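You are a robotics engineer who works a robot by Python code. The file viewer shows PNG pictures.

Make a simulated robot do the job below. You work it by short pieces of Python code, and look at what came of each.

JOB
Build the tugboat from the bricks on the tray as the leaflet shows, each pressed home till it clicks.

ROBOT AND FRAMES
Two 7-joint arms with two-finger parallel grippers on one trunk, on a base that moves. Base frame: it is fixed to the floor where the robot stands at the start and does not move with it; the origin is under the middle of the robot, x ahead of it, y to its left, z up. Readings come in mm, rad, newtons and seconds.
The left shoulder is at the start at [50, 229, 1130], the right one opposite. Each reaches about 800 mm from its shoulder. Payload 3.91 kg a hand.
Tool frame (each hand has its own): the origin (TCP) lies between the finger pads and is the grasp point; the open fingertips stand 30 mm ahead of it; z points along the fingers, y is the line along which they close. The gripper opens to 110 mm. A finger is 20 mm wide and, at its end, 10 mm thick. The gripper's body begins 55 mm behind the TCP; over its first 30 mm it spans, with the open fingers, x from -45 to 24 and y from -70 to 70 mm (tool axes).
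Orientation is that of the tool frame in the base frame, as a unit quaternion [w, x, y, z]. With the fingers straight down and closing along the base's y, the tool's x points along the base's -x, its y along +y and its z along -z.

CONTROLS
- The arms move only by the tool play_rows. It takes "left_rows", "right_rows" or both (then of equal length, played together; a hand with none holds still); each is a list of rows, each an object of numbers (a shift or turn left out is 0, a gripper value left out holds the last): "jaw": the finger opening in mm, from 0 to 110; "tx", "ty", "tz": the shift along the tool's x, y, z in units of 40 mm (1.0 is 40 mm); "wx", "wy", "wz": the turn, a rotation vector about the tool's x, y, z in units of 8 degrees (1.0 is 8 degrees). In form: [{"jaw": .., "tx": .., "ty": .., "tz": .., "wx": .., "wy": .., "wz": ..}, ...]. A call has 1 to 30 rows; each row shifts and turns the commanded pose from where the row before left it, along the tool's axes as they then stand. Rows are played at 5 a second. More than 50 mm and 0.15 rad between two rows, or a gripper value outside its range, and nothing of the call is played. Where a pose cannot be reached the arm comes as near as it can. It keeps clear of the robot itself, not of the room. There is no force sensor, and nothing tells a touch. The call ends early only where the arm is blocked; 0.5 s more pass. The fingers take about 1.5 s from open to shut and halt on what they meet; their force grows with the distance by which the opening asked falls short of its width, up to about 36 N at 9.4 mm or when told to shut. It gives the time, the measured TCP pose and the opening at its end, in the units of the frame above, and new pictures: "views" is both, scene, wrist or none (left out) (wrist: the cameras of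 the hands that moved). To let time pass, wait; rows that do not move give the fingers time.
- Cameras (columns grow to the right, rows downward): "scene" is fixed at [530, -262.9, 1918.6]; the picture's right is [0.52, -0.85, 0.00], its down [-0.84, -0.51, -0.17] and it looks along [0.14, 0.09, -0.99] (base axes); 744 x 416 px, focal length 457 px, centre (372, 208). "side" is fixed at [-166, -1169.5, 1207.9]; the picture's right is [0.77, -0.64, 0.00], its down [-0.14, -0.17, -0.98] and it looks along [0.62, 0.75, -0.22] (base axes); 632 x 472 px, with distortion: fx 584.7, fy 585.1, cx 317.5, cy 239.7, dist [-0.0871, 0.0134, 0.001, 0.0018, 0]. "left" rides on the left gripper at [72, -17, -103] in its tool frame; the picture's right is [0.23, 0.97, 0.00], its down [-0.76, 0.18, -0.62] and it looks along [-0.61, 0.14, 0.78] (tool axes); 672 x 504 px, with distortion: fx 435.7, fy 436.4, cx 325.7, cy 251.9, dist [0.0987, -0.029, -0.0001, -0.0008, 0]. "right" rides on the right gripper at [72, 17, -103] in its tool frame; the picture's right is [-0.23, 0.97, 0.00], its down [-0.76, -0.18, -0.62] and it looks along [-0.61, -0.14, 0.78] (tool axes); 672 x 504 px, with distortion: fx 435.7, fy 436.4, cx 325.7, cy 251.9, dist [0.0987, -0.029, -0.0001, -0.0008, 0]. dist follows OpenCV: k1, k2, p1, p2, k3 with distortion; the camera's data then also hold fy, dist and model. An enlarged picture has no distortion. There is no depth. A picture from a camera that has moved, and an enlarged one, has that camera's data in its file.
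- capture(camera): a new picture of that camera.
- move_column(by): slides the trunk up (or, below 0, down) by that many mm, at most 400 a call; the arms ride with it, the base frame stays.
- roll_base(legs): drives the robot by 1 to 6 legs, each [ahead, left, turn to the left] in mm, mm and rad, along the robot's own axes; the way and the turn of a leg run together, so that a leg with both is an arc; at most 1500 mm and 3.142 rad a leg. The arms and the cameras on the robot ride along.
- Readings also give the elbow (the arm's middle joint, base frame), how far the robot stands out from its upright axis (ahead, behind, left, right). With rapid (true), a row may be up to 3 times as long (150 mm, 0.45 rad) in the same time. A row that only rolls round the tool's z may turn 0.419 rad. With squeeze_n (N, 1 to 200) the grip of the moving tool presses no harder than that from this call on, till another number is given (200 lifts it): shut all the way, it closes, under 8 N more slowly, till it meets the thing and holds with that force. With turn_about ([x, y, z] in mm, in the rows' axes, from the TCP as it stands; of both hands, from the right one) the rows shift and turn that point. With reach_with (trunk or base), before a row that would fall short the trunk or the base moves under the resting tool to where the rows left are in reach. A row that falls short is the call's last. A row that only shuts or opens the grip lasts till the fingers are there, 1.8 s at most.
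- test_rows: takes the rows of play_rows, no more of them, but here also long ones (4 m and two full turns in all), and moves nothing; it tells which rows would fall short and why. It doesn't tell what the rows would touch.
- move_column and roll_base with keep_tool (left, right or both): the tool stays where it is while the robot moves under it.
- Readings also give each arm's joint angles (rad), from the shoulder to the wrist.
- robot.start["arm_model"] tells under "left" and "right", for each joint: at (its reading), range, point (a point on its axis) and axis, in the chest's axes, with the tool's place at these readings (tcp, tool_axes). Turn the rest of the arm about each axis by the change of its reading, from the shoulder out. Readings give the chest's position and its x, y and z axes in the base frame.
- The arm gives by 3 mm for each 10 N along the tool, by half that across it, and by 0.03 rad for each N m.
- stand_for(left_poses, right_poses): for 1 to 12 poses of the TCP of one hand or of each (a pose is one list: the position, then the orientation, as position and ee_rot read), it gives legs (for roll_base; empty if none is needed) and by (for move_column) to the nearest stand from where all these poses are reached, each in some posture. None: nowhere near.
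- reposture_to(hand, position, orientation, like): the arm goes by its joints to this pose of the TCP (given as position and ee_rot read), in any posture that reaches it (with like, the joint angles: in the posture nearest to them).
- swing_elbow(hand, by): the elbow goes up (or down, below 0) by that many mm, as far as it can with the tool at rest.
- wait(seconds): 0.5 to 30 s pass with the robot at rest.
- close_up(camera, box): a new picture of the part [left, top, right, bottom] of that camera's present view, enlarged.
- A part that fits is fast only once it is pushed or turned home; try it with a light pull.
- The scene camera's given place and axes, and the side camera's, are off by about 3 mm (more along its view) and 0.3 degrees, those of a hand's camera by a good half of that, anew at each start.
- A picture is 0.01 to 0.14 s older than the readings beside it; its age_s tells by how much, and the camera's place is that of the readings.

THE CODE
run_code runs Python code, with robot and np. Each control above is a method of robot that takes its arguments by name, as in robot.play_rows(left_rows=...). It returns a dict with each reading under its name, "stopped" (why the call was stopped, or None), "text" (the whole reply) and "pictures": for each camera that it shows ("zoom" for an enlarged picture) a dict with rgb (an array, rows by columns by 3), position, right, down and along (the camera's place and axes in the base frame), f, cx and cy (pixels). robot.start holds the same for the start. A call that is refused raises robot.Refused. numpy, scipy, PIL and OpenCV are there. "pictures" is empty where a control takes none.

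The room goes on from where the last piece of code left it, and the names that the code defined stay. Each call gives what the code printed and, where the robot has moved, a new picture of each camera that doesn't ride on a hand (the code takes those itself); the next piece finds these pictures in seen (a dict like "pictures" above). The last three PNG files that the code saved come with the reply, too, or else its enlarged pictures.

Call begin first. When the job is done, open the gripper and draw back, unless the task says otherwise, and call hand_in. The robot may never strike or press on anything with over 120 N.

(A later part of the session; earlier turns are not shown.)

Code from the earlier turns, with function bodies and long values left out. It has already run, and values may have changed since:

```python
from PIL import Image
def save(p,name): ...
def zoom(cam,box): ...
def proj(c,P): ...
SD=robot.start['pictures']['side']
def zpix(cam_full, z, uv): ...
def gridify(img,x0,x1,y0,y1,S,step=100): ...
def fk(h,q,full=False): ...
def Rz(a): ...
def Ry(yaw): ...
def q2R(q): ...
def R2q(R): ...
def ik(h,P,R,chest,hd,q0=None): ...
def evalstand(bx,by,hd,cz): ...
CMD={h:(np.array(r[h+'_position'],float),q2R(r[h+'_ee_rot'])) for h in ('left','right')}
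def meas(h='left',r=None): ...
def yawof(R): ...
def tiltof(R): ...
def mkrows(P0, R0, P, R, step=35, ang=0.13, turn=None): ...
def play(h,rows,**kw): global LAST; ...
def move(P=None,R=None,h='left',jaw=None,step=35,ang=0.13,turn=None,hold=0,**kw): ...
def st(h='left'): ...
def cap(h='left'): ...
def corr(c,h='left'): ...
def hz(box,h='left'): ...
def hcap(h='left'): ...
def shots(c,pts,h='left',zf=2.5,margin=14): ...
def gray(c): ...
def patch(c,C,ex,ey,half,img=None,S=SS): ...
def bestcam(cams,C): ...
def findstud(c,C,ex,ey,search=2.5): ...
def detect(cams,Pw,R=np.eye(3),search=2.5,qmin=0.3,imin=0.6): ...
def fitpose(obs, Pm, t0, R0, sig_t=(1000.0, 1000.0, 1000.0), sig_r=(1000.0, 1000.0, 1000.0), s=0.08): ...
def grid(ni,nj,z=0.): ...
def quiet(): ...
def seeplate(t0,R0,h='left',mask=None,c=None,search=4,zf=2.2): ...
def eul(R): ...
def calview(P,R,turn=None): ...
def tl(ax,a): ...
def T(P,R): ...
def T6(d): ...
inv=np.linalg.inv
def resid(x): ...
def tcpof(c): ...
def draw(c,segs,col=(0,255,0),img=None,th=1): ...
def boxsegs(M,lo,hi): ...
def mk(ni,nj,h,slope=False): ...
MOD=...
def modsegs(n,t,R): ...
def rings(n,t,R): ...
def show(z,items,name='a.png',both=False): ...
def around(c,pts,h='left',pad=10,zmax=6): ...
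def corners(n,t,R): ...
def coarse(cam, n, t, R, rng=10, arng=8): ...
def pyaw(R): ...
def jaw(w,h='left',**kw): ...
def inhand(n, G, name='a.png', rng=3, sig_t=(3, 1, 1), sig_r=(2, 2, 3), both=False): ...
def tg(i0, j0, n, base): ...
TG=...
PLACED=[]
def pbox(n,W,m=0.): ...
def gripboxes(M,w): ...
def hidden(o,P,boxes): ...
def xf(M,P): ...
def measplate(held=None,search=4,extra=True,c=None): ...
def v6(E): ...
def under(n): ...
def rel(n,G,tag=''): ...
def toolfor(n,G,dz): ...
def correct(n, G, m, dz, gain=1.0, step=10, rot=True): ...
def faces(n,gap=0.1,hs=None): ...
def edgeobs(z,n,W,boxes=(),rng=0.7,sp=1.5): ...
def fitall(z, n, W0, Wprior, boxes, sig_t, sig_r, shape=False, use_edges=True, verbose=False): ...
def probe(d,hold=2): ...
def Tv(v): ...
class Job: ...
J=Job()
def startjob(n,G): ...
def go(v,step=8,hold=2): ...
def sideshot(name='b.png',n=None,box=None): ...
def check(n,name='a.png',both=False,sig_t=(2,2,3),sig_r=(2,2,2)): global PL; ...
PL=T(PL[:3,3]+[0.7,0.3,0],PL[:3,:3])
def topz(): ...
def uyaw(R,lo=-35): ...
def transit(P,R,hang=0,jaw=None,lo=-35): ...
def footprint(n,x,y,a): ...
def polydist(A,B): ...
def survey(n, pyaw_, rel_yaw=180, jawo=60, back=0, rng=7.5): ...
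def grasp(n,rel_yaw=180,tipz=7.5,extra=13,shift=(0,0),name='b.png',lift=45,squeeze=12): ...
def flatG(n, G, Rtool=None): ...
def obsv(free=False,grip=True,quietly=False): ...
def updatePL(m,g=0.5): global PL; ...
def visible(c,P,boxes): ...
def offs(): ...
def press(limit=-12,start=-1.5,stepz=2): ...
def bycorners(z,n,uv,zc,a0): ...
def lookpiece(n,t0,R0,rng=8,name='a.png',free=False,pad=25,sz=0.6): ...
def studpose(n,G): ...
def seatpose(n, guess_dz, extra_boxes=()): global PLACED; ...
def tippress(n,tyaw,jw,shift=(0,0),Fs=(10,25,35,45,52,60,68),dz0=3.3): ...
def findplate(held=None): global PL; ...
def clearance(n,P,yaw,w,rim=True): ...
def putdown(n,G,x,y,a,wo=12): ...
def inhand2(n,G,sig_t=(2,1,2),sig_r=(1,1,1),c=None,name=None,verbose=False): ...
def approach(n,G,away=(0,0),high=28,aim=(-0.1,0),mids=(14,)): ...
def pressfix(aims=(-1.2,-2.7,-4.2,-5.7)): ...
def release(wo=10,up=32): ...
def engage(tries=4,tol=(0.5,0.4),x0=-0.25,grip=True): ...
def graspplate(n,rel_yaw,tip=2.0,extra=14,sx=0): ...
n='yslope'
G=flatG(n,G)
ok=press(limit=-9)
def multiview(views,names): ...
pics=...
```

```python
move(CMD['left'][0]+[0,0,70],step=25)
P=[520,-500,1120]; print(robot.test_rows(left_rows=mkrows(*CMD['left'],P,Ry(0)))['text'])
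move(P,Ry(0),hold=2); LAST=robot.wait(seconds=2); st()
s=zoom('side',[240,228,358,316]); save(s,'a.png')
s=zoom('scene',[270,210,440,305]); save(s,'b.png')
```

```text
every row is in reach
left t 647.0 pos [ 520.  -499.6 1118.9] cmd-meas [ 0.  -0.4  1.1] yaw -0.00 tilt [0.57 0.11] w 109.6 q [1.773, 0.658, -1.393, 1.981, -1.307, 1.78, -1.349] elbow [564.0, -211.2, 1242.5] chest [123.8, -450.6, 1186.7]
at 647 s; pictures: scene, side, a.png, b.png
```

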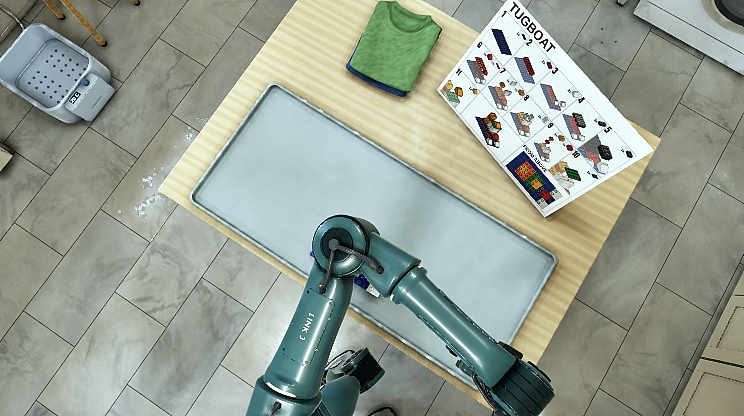

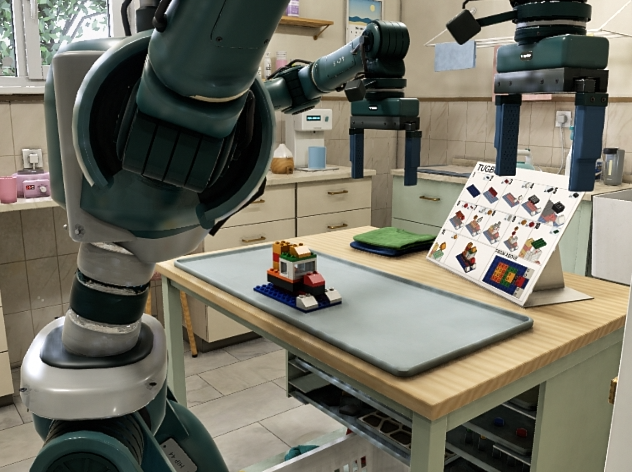

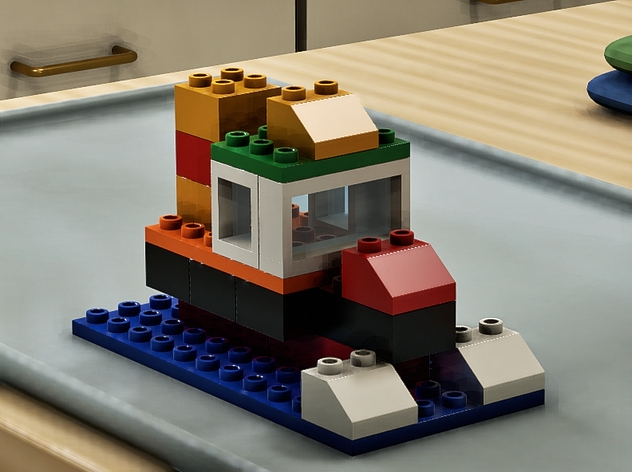

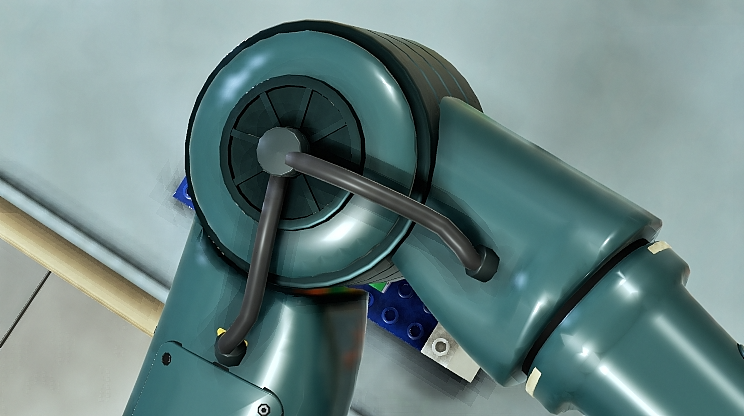

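Request:
hand_in()

```text
Handed in.
```

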